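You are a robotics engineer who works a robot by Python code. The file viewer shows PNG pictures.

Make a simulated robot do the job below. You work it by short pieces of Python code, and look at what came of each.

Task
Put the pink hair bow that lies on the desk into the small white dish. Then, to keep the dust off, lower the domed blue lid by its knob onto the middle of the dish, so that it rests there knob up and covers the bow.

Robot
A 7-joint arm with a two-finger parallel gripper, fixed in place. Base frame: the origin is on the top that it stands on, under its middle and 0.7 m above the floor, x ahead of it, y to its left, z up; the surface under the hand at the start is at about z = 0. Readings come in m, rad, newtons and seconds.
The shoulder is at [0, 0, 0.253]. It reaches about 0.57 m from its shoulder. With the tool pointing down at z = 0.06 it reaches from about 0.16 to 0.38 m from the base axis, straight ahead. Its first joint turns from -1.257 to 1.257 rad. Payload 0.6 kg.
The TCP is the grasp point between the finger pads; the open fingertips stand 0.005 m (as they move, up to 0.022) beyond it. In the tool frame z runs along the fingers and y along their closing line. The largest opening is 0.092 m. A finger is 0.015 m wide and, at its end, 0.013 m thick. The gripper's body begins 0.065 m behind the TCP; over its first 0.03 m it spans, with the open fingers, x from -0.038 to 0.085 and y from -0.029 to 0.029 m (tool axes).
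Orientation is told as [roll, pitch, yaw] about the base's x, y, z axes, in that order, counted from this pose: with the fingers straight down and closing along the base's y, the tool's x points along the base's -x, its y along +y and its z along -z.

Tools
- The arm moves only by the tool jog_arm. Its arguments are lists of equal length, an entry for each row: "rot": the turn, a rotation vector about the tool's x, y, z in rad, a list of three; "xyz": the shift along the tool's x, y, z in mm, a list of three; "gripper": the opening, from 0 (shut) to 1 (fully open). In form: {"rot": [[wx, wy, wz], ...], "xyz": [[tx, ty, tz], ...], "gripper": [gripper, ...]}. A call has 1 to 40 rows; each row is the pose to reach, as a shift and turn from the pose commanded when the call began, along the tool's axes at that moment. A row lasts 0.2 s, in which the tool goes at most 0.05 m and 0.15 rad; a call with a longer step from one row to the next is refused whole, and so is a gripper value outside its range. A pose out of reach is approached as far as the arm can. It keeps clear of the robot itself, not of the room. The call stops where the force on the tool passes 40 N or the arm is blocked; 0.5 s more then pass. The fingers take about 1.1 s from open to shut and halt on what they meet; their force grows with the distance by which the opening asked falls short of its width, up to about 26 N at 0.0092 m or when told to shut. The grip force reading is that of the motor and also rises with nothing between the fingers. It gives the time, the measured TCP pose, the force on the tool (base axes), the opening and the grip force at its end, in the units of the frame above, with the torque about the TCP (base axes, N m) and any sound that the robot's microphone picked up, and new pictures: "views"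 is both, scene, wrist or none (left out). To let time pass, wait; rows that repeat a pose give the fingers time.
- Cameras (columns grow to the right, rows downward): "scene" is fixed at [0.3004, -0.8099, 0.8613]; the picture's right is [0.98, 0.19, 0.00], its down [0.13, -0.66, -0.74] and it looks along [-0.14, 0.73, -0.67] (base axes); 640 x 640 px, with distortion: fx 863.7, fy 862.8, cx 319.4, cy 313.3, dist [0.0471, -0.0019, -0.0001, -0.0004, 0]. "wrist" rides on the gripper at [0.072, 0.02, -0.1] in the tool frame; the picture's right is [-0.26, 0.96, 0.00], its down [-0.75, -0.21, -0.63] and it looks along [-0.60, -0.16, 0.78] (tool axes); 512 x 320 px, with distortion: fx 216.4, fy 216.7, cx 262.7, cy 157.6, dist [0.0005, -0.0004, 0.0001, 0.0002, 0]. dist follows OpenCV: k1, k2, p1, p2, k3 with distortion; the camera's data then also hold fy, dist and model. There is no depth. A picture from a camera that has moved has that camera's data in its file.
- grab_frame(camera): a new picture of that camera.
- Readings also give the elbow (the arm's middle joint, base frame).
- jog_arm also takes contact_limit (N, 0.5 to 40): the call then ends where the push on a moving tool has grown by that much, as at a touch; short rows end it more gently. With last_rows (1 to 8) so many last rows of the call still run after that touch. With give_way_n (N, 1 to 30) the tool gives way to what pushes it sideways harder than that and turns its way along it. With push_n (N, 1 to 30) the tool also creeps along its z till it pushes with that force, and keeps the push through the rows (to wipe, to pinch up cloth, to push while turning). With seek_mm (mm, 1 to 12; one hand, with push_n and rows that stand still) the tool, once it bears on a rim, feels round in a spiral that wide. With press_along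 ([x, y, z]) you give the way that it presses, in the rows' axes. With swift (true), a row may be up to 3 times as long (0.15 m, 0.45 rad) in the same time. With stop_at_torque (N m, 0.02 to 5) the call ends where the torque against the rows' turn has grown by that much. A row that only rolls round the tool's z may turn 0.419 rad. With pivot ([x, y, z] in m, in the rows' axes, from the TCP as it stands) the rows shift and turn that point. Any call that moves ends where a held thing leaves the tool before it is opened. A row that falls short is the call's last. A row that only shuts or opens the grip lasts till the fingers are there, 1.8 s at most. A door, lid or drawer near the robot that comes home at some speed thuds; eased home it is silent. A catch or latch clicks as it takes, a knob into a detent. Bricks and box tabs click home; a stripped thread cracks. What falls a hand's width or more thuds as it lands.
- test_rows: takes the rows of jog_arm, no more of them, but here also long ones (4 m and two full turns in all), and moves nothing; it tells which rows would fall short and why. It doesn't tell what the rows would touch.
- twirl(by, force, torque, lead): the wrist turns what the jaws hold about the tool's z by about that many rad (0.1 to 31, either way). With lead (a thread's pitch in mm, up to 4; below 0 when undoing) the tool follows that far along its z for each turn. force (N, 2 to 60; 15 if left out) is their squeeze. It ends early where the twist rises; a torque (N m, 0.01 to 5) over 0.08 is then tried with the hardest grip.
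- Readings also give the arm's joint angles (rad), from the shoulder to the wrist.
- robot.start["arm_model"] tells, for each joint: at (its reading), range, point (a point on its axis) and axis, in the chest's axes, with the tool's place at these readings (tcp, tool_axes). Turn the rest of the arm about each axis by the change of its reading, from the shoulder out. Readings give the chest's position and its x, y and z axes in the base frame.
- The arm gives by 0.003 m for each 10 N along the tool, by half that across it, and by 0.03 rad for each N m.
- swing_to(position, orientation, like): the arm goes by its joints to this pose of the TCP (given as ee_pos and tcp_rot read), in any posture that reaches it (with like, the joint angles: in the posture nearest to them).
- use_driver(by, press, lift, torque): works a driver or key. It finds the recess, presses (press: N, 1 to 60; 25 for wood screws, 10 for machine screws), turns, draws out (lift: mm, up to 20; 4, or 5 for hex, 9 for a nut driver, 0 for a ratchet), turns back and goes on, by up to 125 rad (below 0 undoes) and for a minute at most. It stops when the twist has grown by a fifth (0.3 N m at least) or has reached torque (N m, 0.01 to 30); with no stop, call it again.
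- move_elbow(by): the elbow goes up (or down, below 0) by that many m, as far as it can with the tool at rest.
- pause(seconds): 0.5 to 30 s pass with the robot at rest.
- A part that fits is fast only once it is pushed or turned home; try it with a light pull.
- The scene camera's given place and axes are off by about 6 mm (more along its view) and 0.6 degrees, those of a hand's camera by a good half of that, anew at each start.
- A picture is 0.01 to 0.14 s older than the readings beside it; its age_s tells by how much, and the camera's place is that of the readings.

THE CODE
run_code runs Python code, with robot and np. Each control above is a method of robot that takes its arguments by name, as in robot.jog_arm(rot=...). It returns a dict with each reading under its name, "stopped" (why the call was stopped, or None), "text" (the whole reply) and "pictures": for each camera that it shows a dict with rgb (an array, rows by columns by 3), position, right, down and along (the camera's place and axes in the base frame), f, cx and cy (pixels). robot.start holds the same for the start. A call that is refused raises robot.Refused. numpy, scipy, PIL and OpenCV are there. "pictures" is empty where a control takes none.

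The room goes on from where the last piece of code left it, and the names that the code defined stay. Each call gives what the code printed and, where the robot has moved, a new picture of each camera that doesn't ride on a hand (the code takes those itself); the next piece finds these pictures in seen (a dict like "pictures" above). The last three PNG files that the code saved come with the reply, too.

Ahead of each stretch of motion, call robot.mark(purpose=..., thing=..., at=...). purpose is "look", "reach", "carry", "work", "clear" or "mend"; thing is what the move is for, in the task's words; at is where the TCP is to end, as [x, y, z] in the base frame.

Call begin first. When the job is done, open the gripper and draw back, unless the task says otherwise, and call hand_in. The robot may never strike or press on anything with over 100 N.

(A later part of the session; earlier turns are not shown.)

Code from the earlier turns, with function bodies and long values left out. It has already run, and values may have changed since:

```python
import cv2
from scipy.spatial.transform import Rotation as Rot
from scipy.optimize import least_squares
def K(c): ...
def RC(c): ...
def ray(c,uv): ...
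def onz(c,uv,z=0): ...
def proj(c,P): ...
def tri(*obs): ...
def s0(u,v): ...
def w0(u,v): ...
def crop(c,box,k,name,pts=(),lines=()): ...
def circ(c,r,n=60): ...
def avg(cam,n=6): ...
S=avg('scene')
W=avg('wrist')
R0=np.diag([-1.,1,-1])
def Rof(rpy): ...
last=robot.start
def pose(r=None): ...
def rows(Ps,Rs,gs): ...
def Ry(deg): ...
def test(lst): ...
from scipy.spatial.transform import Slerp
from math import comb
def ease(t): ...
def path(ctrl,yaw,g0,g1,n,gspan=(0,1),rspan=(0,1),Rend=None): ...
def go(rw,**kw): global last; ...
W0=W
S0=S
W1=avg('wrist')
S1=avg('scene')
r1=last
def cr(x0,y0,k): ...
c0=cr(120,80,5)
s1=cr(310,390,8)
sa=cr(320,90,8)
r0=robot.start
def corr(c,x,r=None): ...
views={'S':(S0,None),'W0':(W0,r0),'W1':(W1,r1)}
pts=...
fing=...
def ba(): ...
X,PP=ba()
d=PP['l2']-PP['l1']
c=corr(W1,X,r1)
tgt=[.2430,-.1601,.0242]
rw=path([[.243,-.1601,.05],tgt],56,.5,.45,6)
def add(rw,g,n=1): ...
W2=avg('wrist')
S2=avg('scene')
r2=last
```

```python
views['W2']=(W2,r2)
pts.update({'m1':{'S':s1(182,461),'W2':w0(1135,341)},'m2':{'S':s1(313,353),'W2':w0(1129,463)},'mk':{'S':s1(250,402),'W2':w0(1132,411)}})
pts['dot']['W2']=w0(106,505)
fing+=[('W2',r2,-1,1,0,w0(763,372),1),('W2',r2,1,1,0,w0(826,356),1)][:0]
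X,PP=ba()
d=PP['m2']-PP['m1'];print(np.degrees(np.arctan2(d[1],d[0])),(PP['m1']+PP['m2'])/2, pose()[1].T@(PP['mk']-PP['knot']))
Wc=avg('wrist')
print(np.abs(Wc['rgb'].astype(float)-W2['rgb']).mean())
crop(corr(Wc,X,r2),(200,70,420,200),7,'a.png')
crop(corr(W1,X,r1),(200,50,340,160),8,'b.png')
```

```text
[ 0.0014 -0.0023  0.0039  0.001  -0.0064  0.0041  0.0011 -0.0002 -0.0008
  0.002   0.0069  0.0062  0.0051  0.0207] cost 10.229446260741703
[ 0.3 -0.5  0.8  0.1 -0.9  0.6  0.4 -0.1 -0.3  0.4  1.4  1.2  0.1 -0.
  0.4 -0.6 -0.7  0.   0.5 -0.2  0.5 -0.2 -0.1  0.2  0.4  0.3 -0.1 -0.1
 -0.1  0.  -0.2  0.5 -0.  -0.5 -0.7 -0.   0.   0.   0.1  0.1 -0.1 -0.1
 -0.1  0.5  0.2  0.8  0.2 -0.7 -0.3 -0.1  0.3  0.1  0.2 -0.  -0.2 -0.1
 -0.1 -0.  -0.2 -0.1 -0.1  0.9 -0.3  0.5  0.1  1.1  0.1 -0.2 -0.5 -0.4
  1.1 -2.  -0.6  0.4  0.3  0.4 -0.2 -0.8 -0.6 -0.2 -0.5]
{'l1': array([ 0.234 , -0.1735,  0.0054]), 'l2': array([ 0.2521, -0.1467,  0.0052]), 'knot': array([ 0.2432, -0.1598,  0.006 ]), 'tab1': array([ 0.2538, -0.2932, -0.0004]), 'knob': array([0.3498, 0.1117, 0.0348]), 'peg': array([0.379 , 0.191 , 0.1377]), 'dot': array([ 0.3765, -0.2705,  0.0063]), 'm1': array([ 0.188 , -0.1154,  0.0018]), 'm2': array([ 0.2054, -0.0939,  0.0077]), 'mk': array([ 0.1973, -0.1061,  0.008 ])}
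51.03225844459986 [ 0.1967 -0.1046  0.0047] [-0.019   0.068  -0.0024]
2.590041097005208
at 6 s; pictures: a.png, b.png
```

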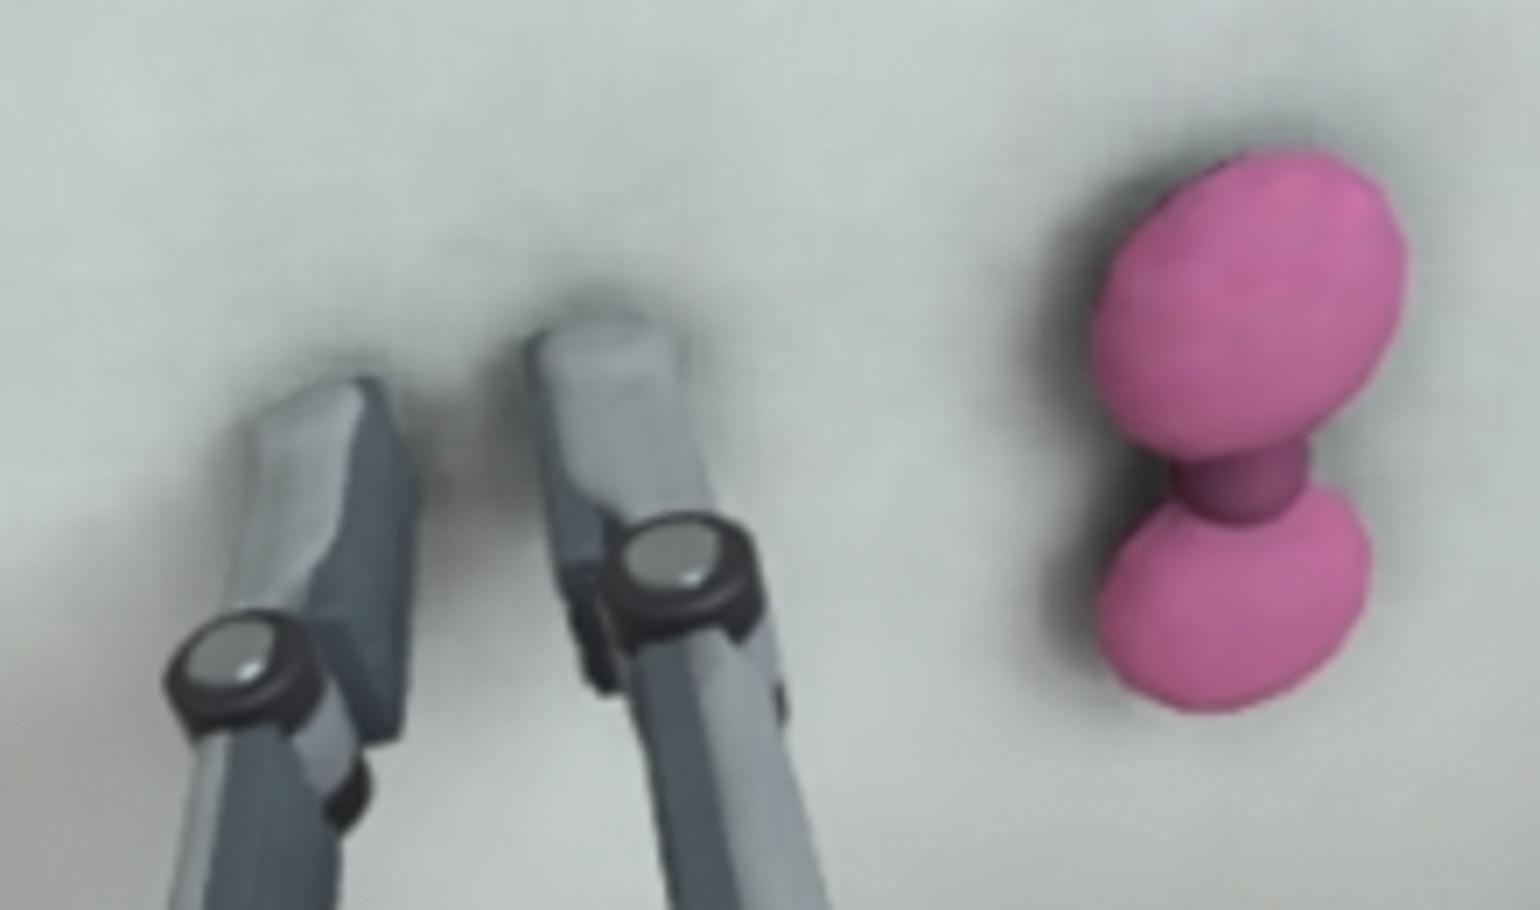

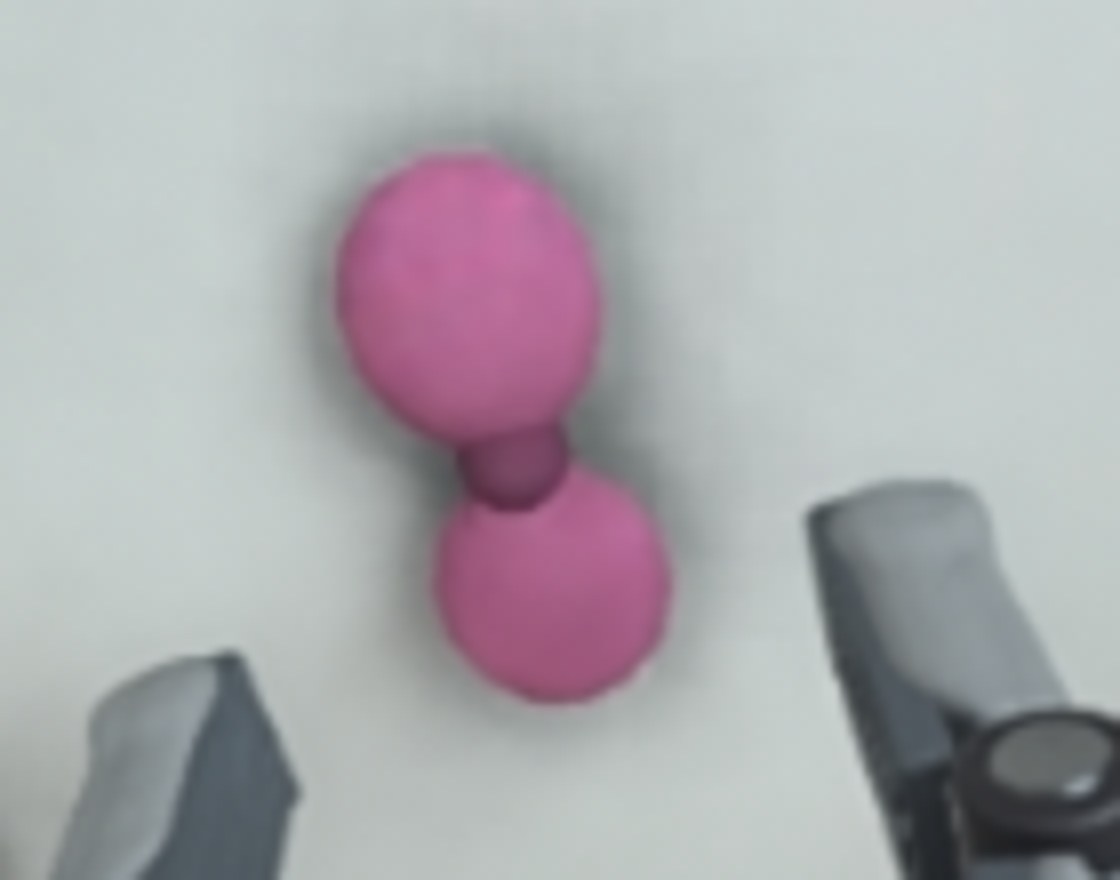

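```python
def bowfit(cams,init):
    # fit two ellipsoids to the pink outline
    a=np.linspace(0,2*np.pi,40)[:,None]; b=np.linspace(-np.pi/2,np.pi/2,21)[None]
    U=np.c_[(np.cos(a)*np.cos(b)).ravel(),(np.sin(a)*np.cos(b)).ravel(),(0*a+np.sin(b)).ravel()]
    return U
def lobes(c,z=.0065):
    hsv=cv2.cvtColor(c['rgb'],cv2.COLOR_RGB2HSV).astype(int)
    m=((hsv[...,0]>150)&(hsv[...,0]<175)&(hsv[...,1]>80)&(hsv[...,2]>140)).astype(np.uint8)
    n,l,st,ce=cv2.connectedComponentsWithStats(m)
    return [(int(st[i,4]),onz(c,ce[i],z)) for i in range(1,n) if st[i,4]>100]
c=corr(W2,X,r2)
print(lobes(c),lobes(corr(W1,X,r1)),lobes(corr(S2,X)),lobes(corr(S0,X)),sep='\n')
a,b=onz(c,w0(1135,341),.0065),onz(c,w0(1129,463),.0065);d=b-a
print(a,b,np.degrees(np.arctan2(d[1],d[0])),(a+b)/2,onz(c,w0(1132,411),.0065),onz(corr(S2,X),s1(250,402),.0065))
yaw=np.degrees(np.arctan2(d[1],d[0]))
assert 45<yaw<65
tgt=[.1968,-.105,.045]
robot.mark(purpose='mend',thing='pink hair bow',at=tgt)
go(path([[.2445,-.1597,.07],[.1968,-.105,.08],tgt],yaw,.14,.5,8,gspan=(.15,.8)))
W3=avg('wrist');S3=avg('scene');r3=last
print(lobes(corr(W3,X,r3)))
crop(corr(W3,X,r3),(150,30,380,200),6,'a.png',pts=[[.1968,-.105,.0065]])
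```

```text
[(1294, array([ 0.1871, -0.1188,  0.0065])), (757, array([ 0.2059, -0.0905,  0.0065]))]
[(836, array([ 0.2332, -0.1741,  0.0065])), (552, array([ 0.2517, -0.1464,  0.0065]))]
[(119, array([ 0.2033, -0.0933,  0.0065])), (186, array([ 0.1878, -0.1192,  0.0065]))]
[(229, array([ 0.2519, -0.1466,  0.0065])), (260, array([ 0.2332, -0.1744,  0.0065]))]
[ 0.188  -0.1191  0.0065] [ 0.2056 -0.0927  0.0065] 56.244258394238265 [ 0.1968 -0.1059  0.0065] [ 0.1975 -0.1047  0.0065] [ 0.1972 -0.1051  0.0065]
t: 7.9
ee_pos: [0.1963, -0.1044, 0.0441]
tcp_rot: [0.003, -0.006, 0.977]
ft_force: [-1.3, -0.4, -0.7]
wrist_torque: [0.01, -0.01, 0.01]
opening: 0.0458
gripper_force: 0.0
joint angles: [0.248, 0.641, -0.339, 2.128, -0.225, 0.394, -1.414]
elbow: [0.1257, -0.042, 0.396]
joints allow a turn about the tool's z of: [4.538, -1.571]
chest position: [0.0003, 0.0001, 0.2538]
chest axes: [[1.0, 0.0, 0.0], [0.0, 1.0, 0.0], [0.0, 0.0, 1.0]]
[(1021, array([ 0.1872, -0.1204,  0.0065])), (428, array([ 0.2068, -0.0945,  0.0065]))]
at 8 s; pictures: scene, a.png
```

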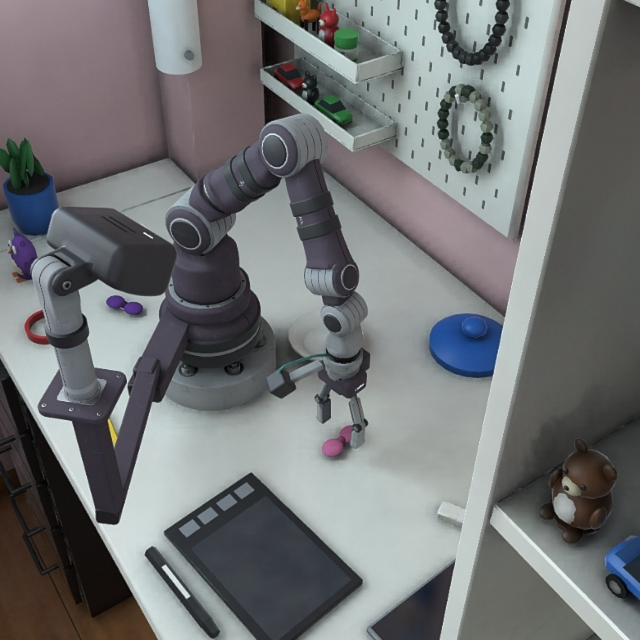

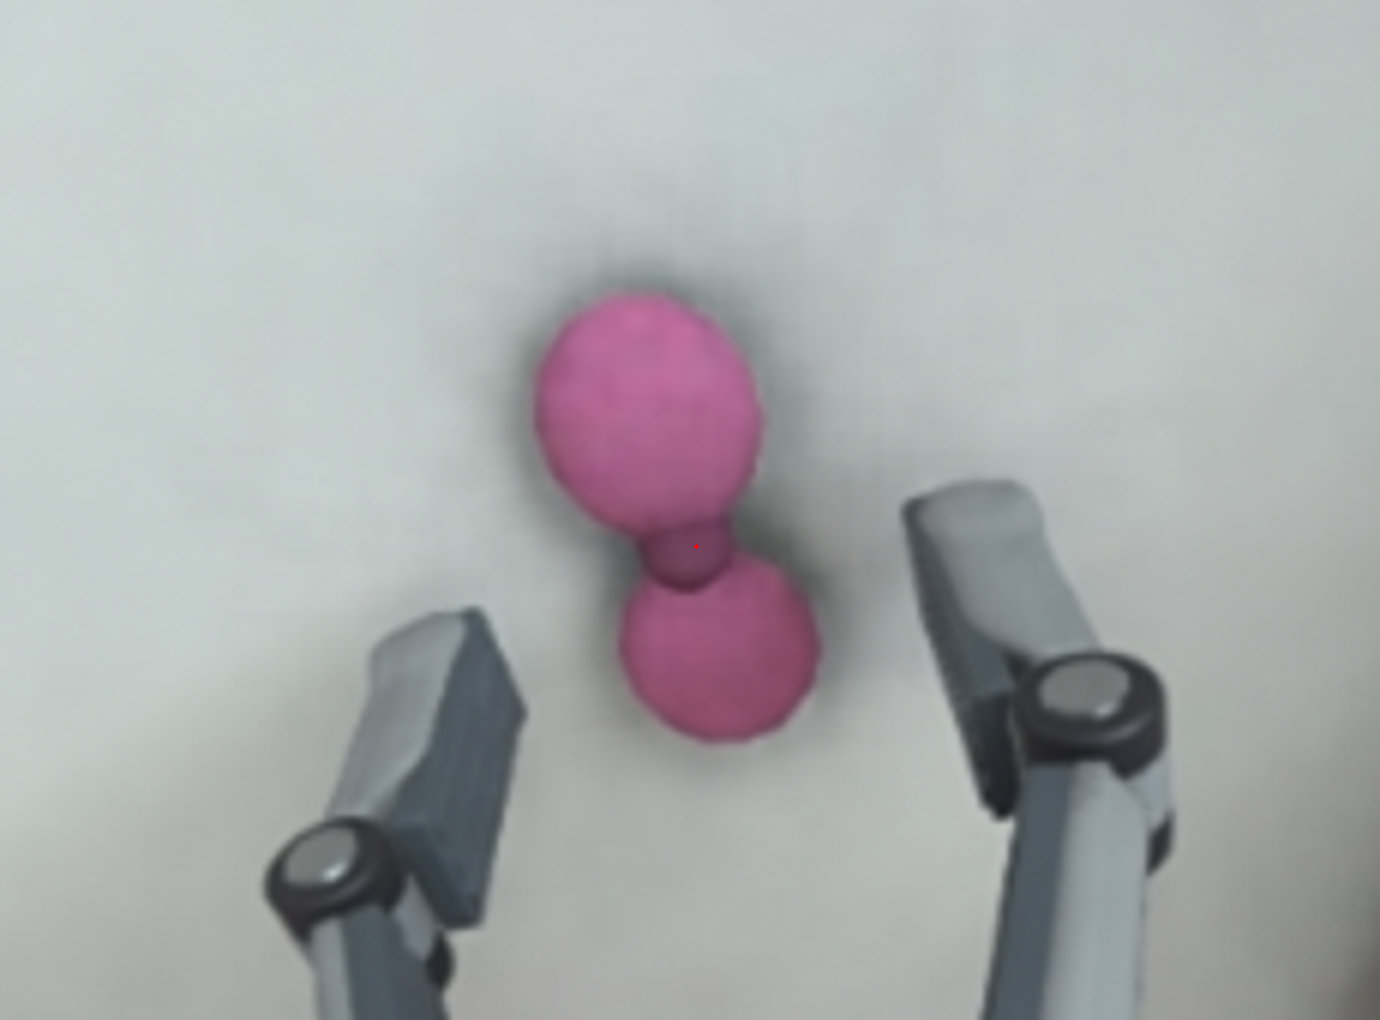

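```python
def Hm(p,R):
    M=np.eye(4);M[:3,:3]=R;M[:3,3]=p;return M
def rpy(R): return Rot.from_matrix(R@R0).as_euler('xyz')
CMD=Hm(*pose(r0))
for rb,ra,t_,y_ in [(r0,r1,[.241,-.16,.07],56),(r1,r2,[.243,-.1601,.0242],56),(r2,r3,[.1968,-.105,.045],yaw)]:
    CMD=CMD@np.linalg.inv(Hm(*pose(rb)))@Hm(t_,Ry(y_))
    print(CMD[:3,3]-ra['ee_pos'],rpy(CMD[:3,:3])-ra['tcp_rot'])
def pose(r=None):
    if r is None: return CMD[:3,3].copy(),CMD[:3,:3].copy()
    return np.array(r['ee_pos'],float),Rof(r['tcp_rot'])
def go(rw,**kw):
    global last,CMD
    last=robot.jog_arm(**rw,**kw); print('\n'.join(l for l in last['text'].split('\n') if not l.startswith('chest')))
    if last['stopped']: CMD=Hm(*pose(last))
    else: CMD=CMD@Hm(np.array(rw['xyz'][-1])/1000,Rot.from_rotvec(rw['rot'][-1]).as_matrix())
    return last
tgt=[.1972,-.1056,.0240]
robot.mark(purpose='reach',thing='pink hair bow',at=tgt)
go(path([tgt],56,.5,.42,4),views='wrist')
c=corr(last['pictures']['wrist'],X,last); lb=lobes(c);print(lb)
crop(c,(150,30,380,200),5,'b.png')
if lb and min(np.linalg.norm(l[1][:2]-[.1875,-.12]) for l in lb)<.004:
    go(dict(xyz=[[0,0,0]]*4,rot=[[0,0,0]]*4,gripper=[.3,.24,.19,.14]))
W4=avg('wrist');S4=avg('scene');r4=last
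crop(corr(W4,X,r4),(150,30,380,200),5,'a.png')
```

```text
[ 0.0005  0.0004 -0.0007] [-0.001   0.002  -0.0016]
[-0.001  -0.0001 -0.0008] [ 0.002  -0.004  -0.0042]
[-0.0003 -0.0006  0.0003] [-0.001   0.002   0.0004]
t: 9.4
ee_pos: [0.1978, -0.1065, 0.0242]
tcp_rot: [-0.004, -0.001, 0.977]
ft_force: [-0.7, 0.7, 0.1]
wrist_torque: [0.02, 0.0, 0.0]
opening: 0.0374
gripper_force: 0.0
joint angles: [0.26, 0.744, -0.323, 2.098, -0.229, 0.316, -1.407]
elbow: [0.1358, -0.0464, 0.3772]
joints allow a turn about the tool's z of: [4.538, -1.571]
[(1124, array([ 0.1855, -0.1211,  0.0065]))]
t: 11.6
ee_pos: [0.1978, -0.1066, 0.0244]
tcp_rot: [-0.004, -0.001, 0.977]
ft_force: [-0.5, 0.6, 3.4]
mean force: [-0.03, 0.17, 0.9]
wrist_torque: [0.0, -0.01, 0.0]
opening: 0.0205
gripper_force: 14.3
joint angles: [0.26, 0.742, -0.323, 2.098, -0.229, 0.318, -1.407]
elbow: [0.1367, -0.0414, 0.3786]
joints allow a turn about the tool's z of: [4.538, -1.571]
at 12 s; pictures: scene, b.png, a.png
```

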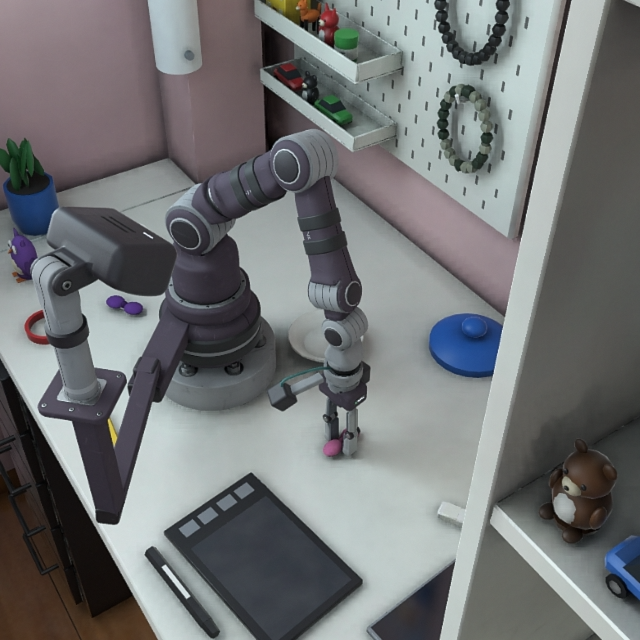

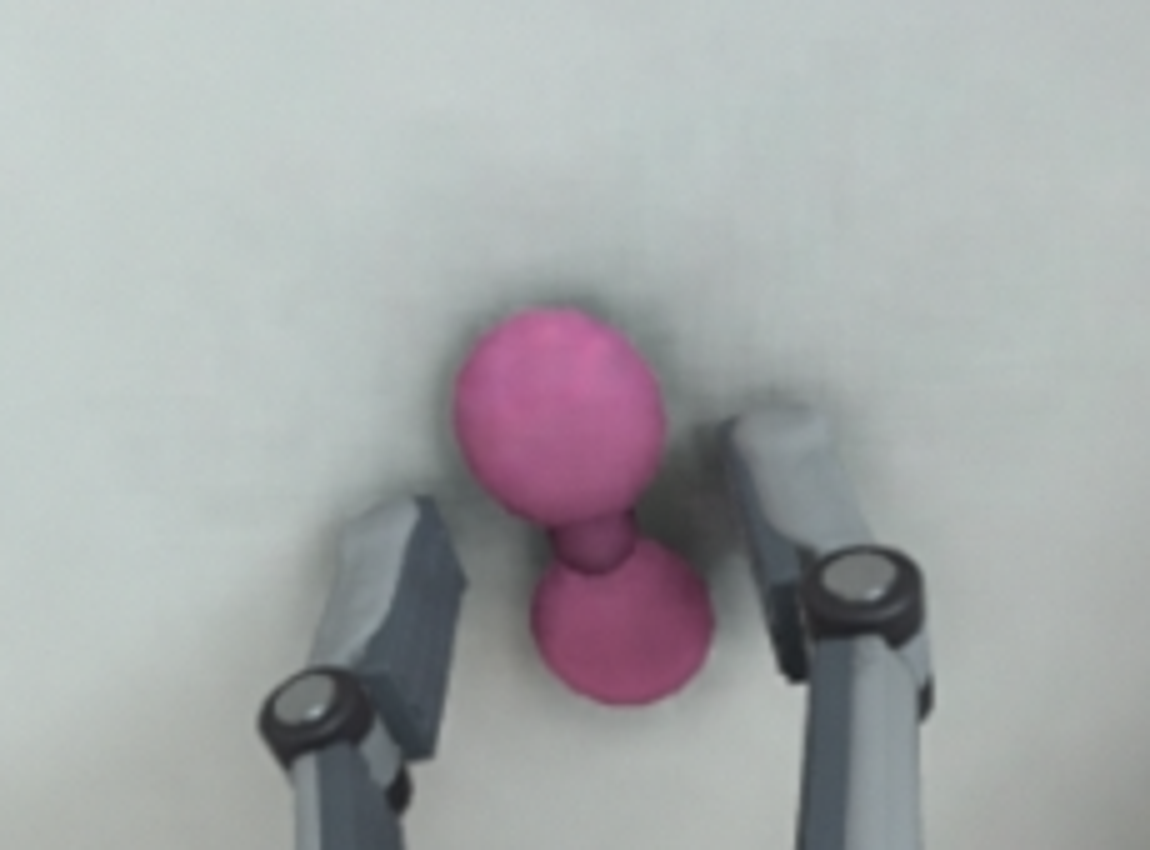

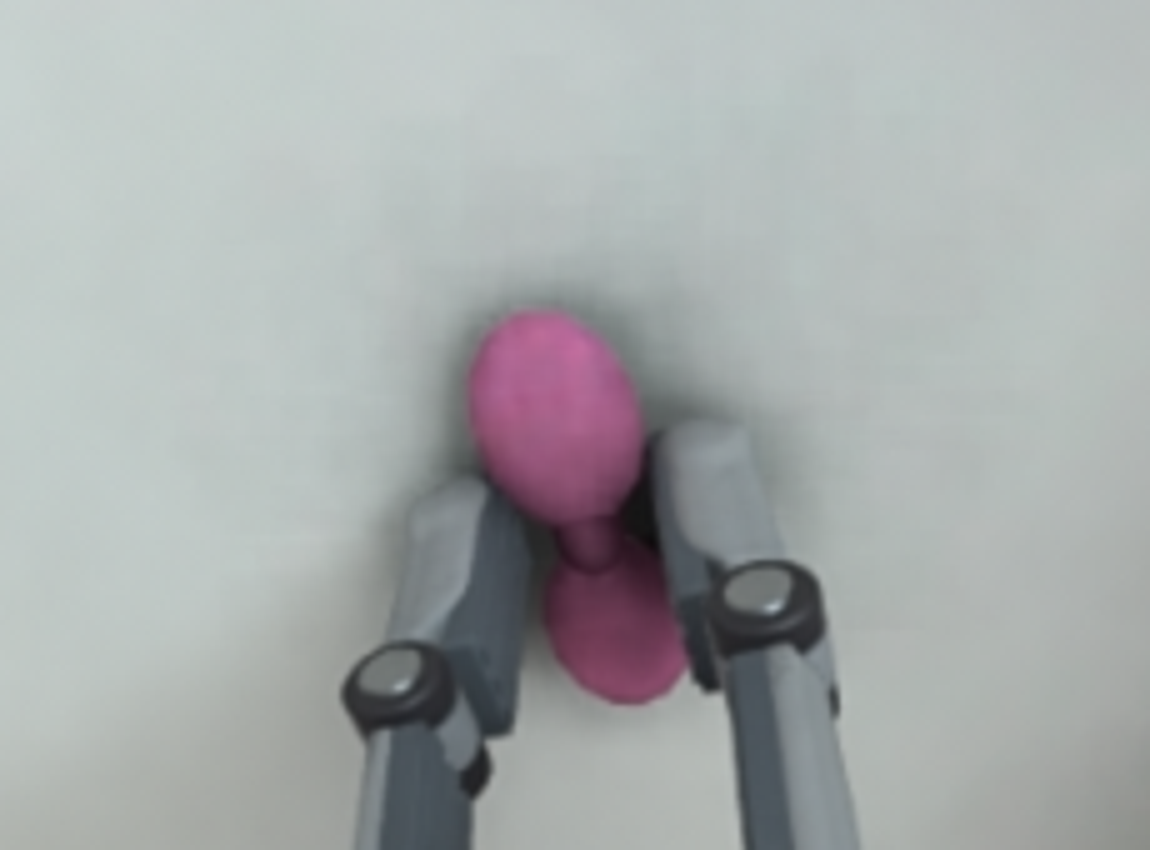

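```python
from scipy.ndimage import map_coordinates,gaussian_filter
Sc=corr(S0,X)
obs=[(Sc,[s0(*p) for p in [(113,265),(416,265),(265,158),(265,371),(160,187),(372,189),(160,342),(372,340)]]),
(corr(W0,X,r0),[w0(*p) for p in [(776,5),(870,86),(973,5),(808,62),(935,60)]]),
(corr(W1,X,r1),[w0(*p) for p in [(1341,595),(1420,647),(1520,631),(1370,637)]])]
def fitc(obs,x0):
    def res(x):
        return np.concatenate([[np.linalg.norm(onz(c,p,x[2])[:2]-x[:2])-x[3] for p in ps] for c,ps in obs])*1000
    s=least_squares(res,x0,x_scale=.001);print(s.x,np.round(s.fun,1));return s.x
D=fitc(obs,[.142,.066,.02,.053])
crop(Sc,(275,295,380,380),10,'a.png',lines=[circ(D[:3],D[3]),circ([D[0],D[1],.004],.03)])
crop(corr(W4,X,r4),(0,0,512,320),3,'b.png',lines=[circ(D[:3],D[3])])
```

```text
[0.1434 0.0701 0.0185 0.0544] [-1.2  0.3  1.3  0.5 -0.1  1.6 -0.   0.3  0.6  0.  -0.2  0.9  0.2 -1.8
 -0.5 -0.9 -1.1]
at 12 s; pictures: a.png, b.png
```

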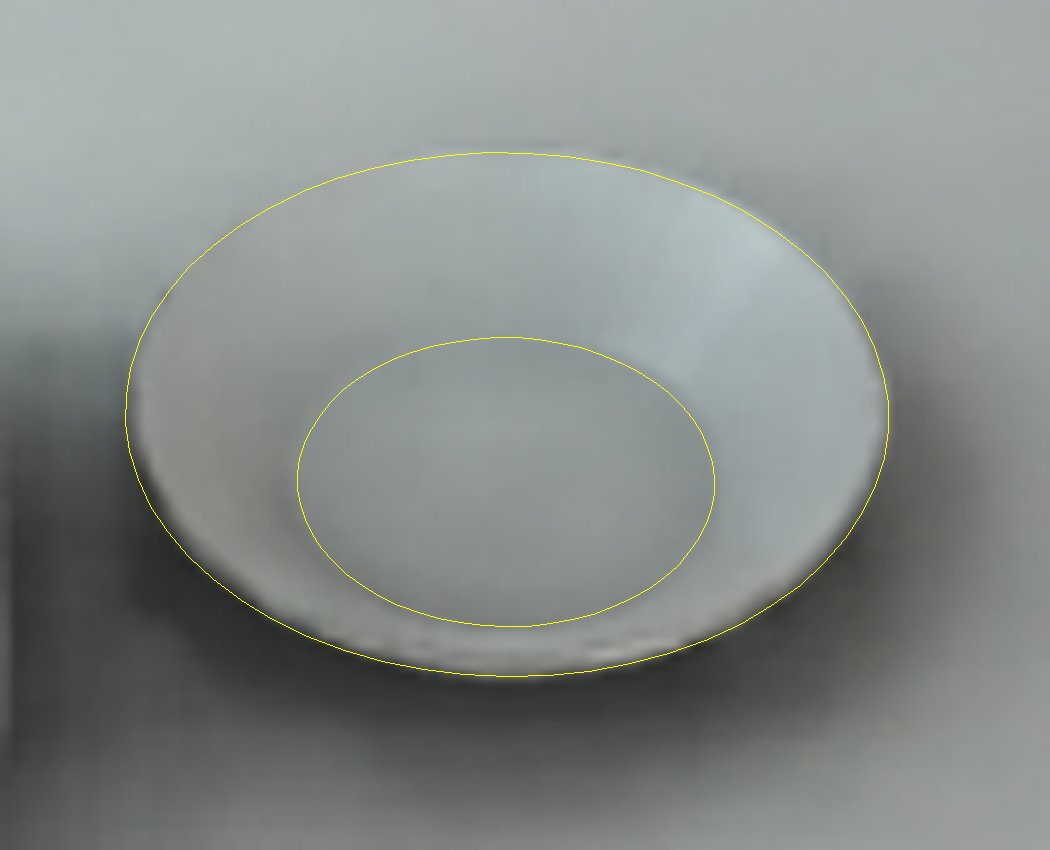

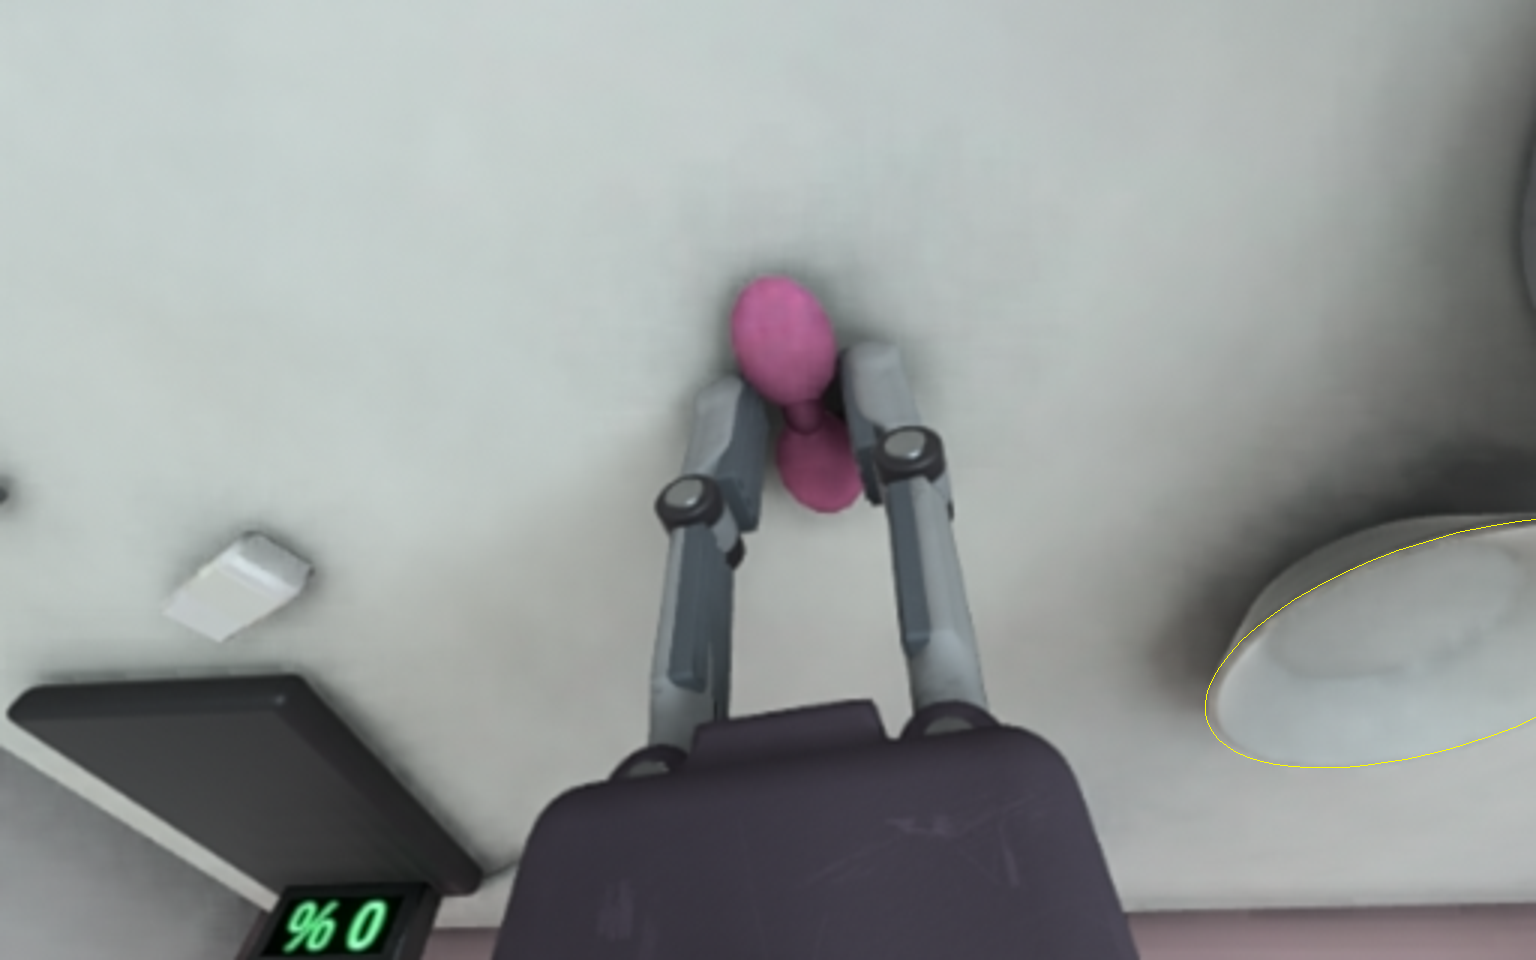

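```python
tgt=[.1434,.070,.055]
rw=path([[.1975,-.106,.095],[.21,-.01,.09],[.1434,.07,.11],tgt],110,.14,.14,14,rspan=(.1,1))
t_=robot.test_rows(**rw)['text'];print(t_)
if 'every row is in reach' in t_:
    robot.mark(purpose='carry',thing='pink hair bow',at=[.1434,.070,.029])
    go(rw)
    W5=avg('wrist');S5=avg('scene');r5=last
    crop(corr(W5,X,r5),(0,0,512,320),3,'a.png',lines=[circ(D[:3],D[3]),circ([D[0],D[1],.004],.03)])
    crop(corr(S5,X),(240,220,400,380),6,'b.png',lines=[circ(D[:3],D[3])])
```

```text
every row is in reach
t: 14.8
ee_pos: [0.1438, 0.0699, 0.0561]
tcp_rot: [0.002, -0.001, 1.922]
ft_force: [-0.2, 0.1, -0.6]
wrist_torque: [-0.02, 0.02, -0.02]
opening: 0.0205
gripper_force: 14.6
joint angles: [-0.408, 0.396, 0.049, 2.515, 0.019, 0.229, -1.471]
elbow: [0.0874, 0.0412, 0.4213]
joints allow a turn about the tool's z of: [4.363, -1.396]
at 15 s; pictures: scene, a.png, b.png
```

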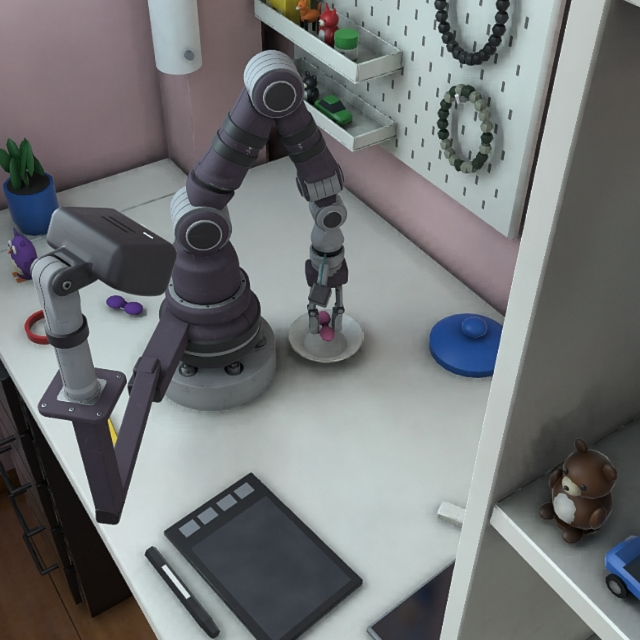

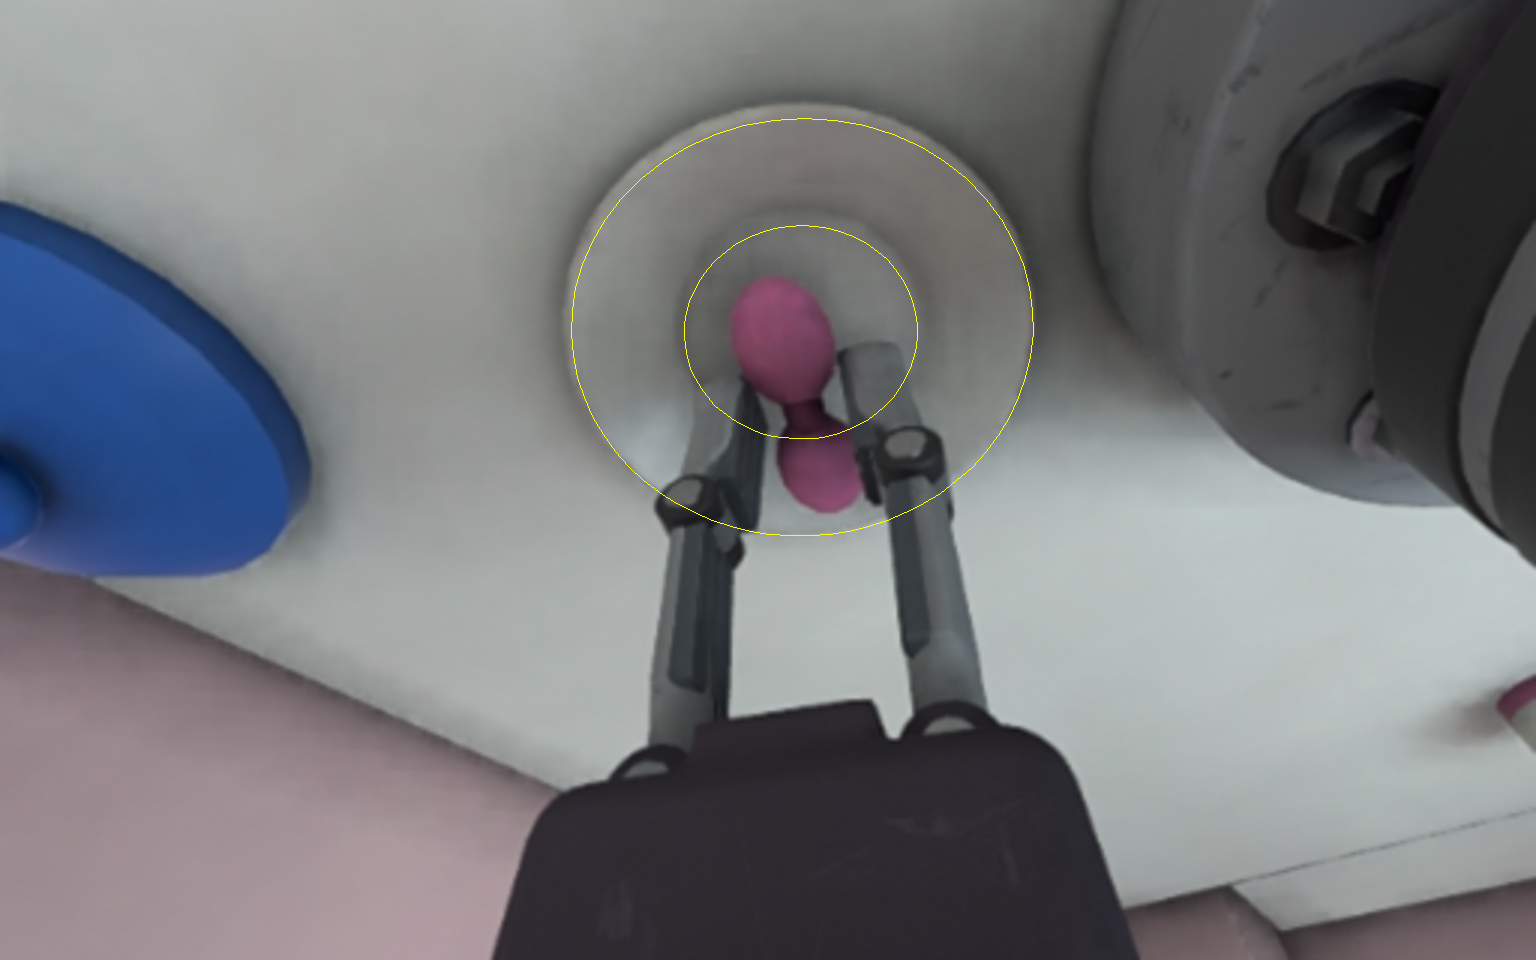

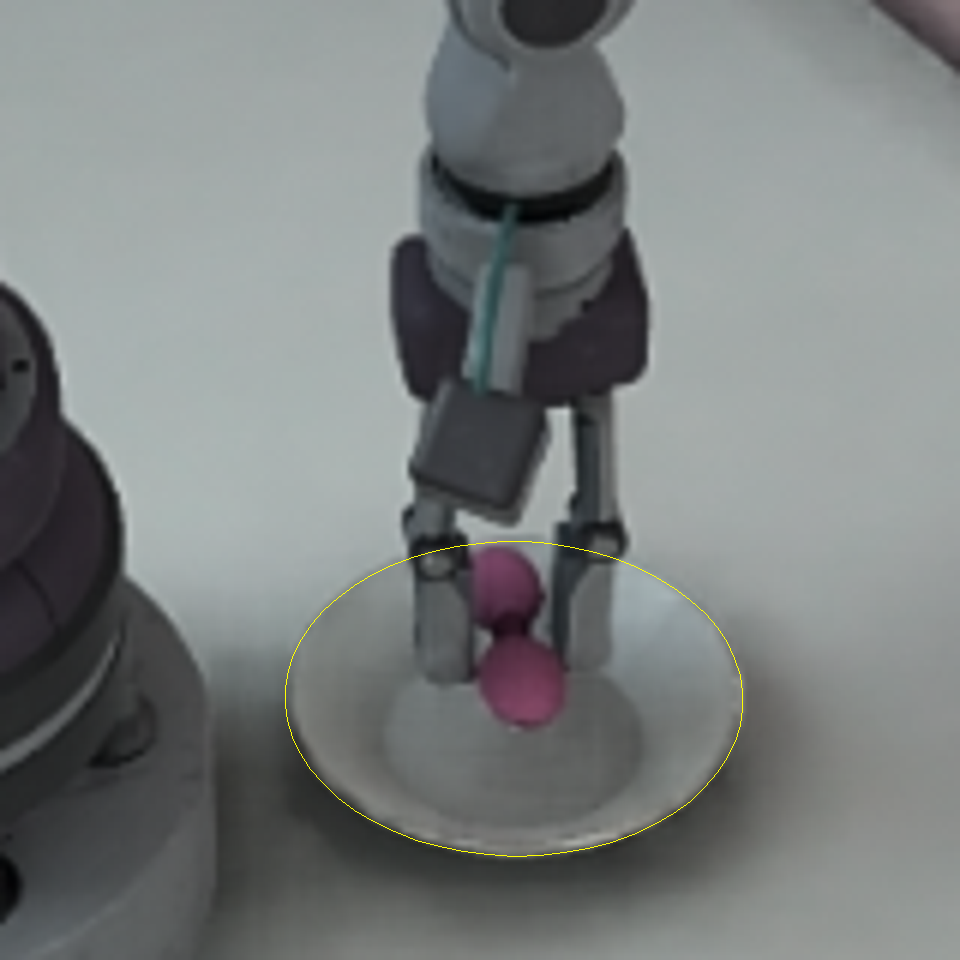

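```python
W5c=corr(W5,X,r5)
g=W5['rgb'].astype(float);g=np.clip((g-70)*2.2,0,255).astype(np.uint8)
e=dict(W5c);e['rgb']=g
obs5=(W5c,[w0(*p) for p in [(802,102),(565,320),(1034,310),(802,534),(635,165),(965,160),(612,458),(990,462)]])
D=fitc([obs[0],obs5],D)
crop(e,(175,20,360,190),6,'a.png',pts=[circ(D[:3],D[3]),circ([D[0],D[1],.005],.031,30)])
e=dict(Sc);e['rgb']=np.clip((S0['rgb'].astype(float)-90)*2.4,0,255).astype(np.uint8)
crop(e,(275,295,380,380),10,'b.png',pts=[circ(D[:3],D[3]),circ([D[0],D[1],.005],.031,30)])
```

```text
[0.1442 0.0675 0.0216 0.0547] [-1.3 -0.4  0.3  0.6 -0.8  0.5  0.1  0.1  0.2 -0.8 -0.9 -1.1 -0.1  0.3
  0.6  2.5]
at 15 s; pictures: a.png, b.png
```

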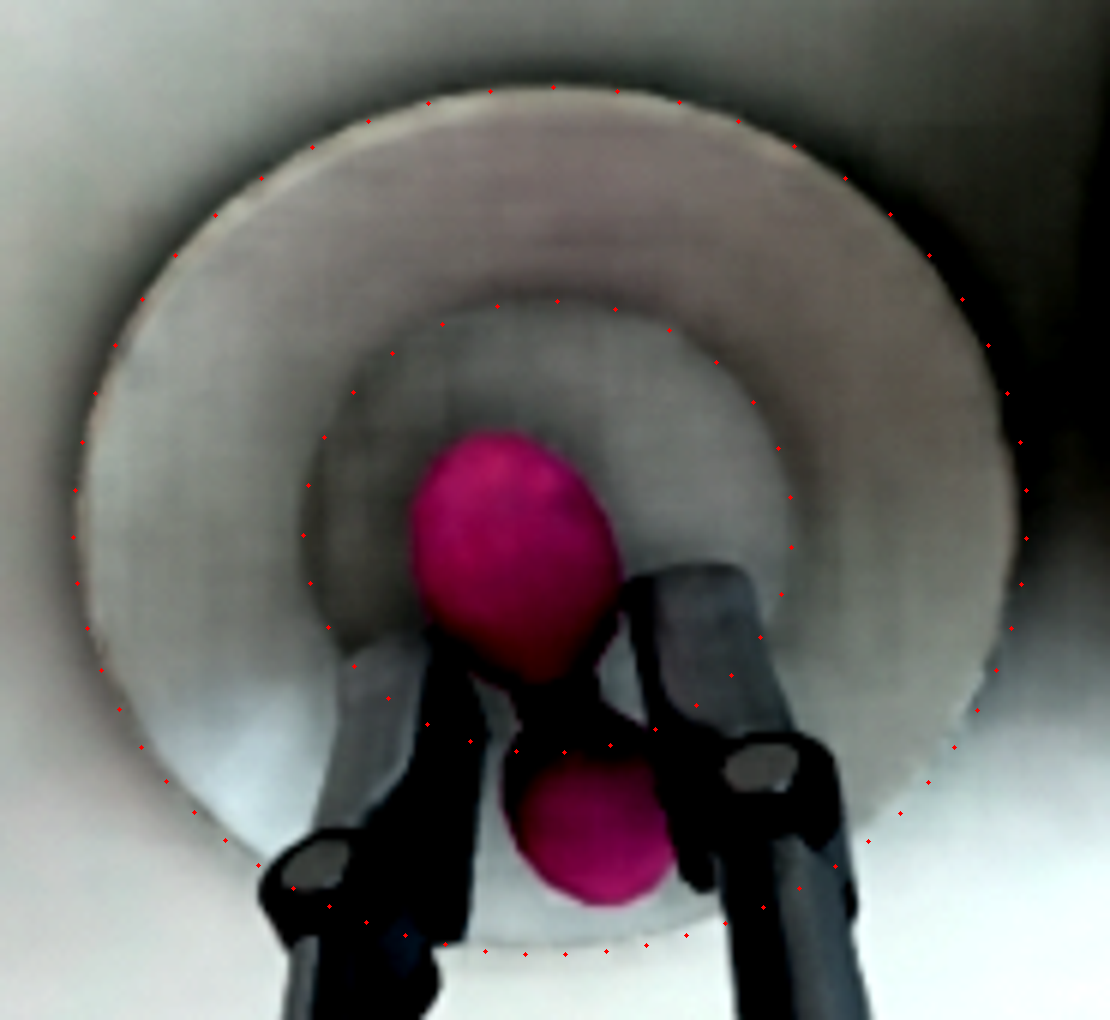

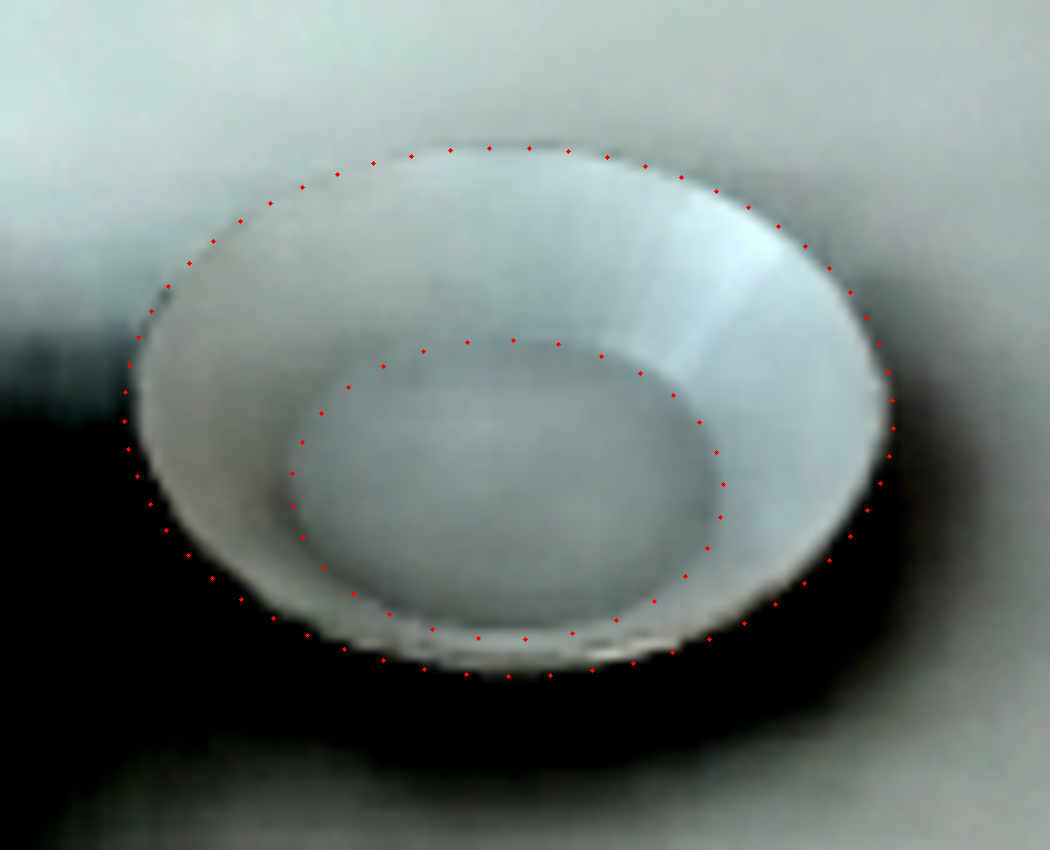

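```python
tgt=[.144,.0673,.0295]
robot.mark(purpose='carry',thing='pink hair bow',at=tgt)
go(path([[.144,.0673,.046],tgt],110,.14,.14,6),contact_limit=3)
W6=avg('wrist');S6=avg('scene');r6=last
crop(corr(W6,X,r6),(0,0,512,320),3,'a.png',pts=[circ(D[:3],D[3])])
# lid model check
Lc=np.array([.3498,.1117,0])
crop(Sc,(420,300,510,385),10,'b.png',pts=[circ(Lc,.062),circ(Lc+[0,0,.011],.062),circ(Lc+[0,0,.035],.0175,30)])
crop(corr(W5,X,r5),(0,50,130,210),7,'c.png',pts=[circ(Lc,.062),circ(Lc+[0,0,.011],.062),circ(Lc+[0,0,.035],.0175,30)])
```

```text
t: 16.9
ee_pos: [0.1441, 0.068, 0.0322]
tcp_rot: [0.002, -0.001, 1.922]
ft_force: [0.3, -0.7, 1.4]
wrist_torque: [0.02, -0.02, -0.01]
opening: 0.0205
gripper_force: 14.2
joint angles: [-0.401, 0.545, 0.042, 2.501, 0.021, 0.096, -1.485]
elbow: [0.1091, 0.0453, 0.4054]
joints allow a turn about the tool's z of: [1.047, -1.396]
stopped in row 6: the force on the tool changed by as much as was asked; the commanded pose now lies on the row's line, as far along as the tool got
at 17 s; pictures: scene, a.png, b.png, c.png
```

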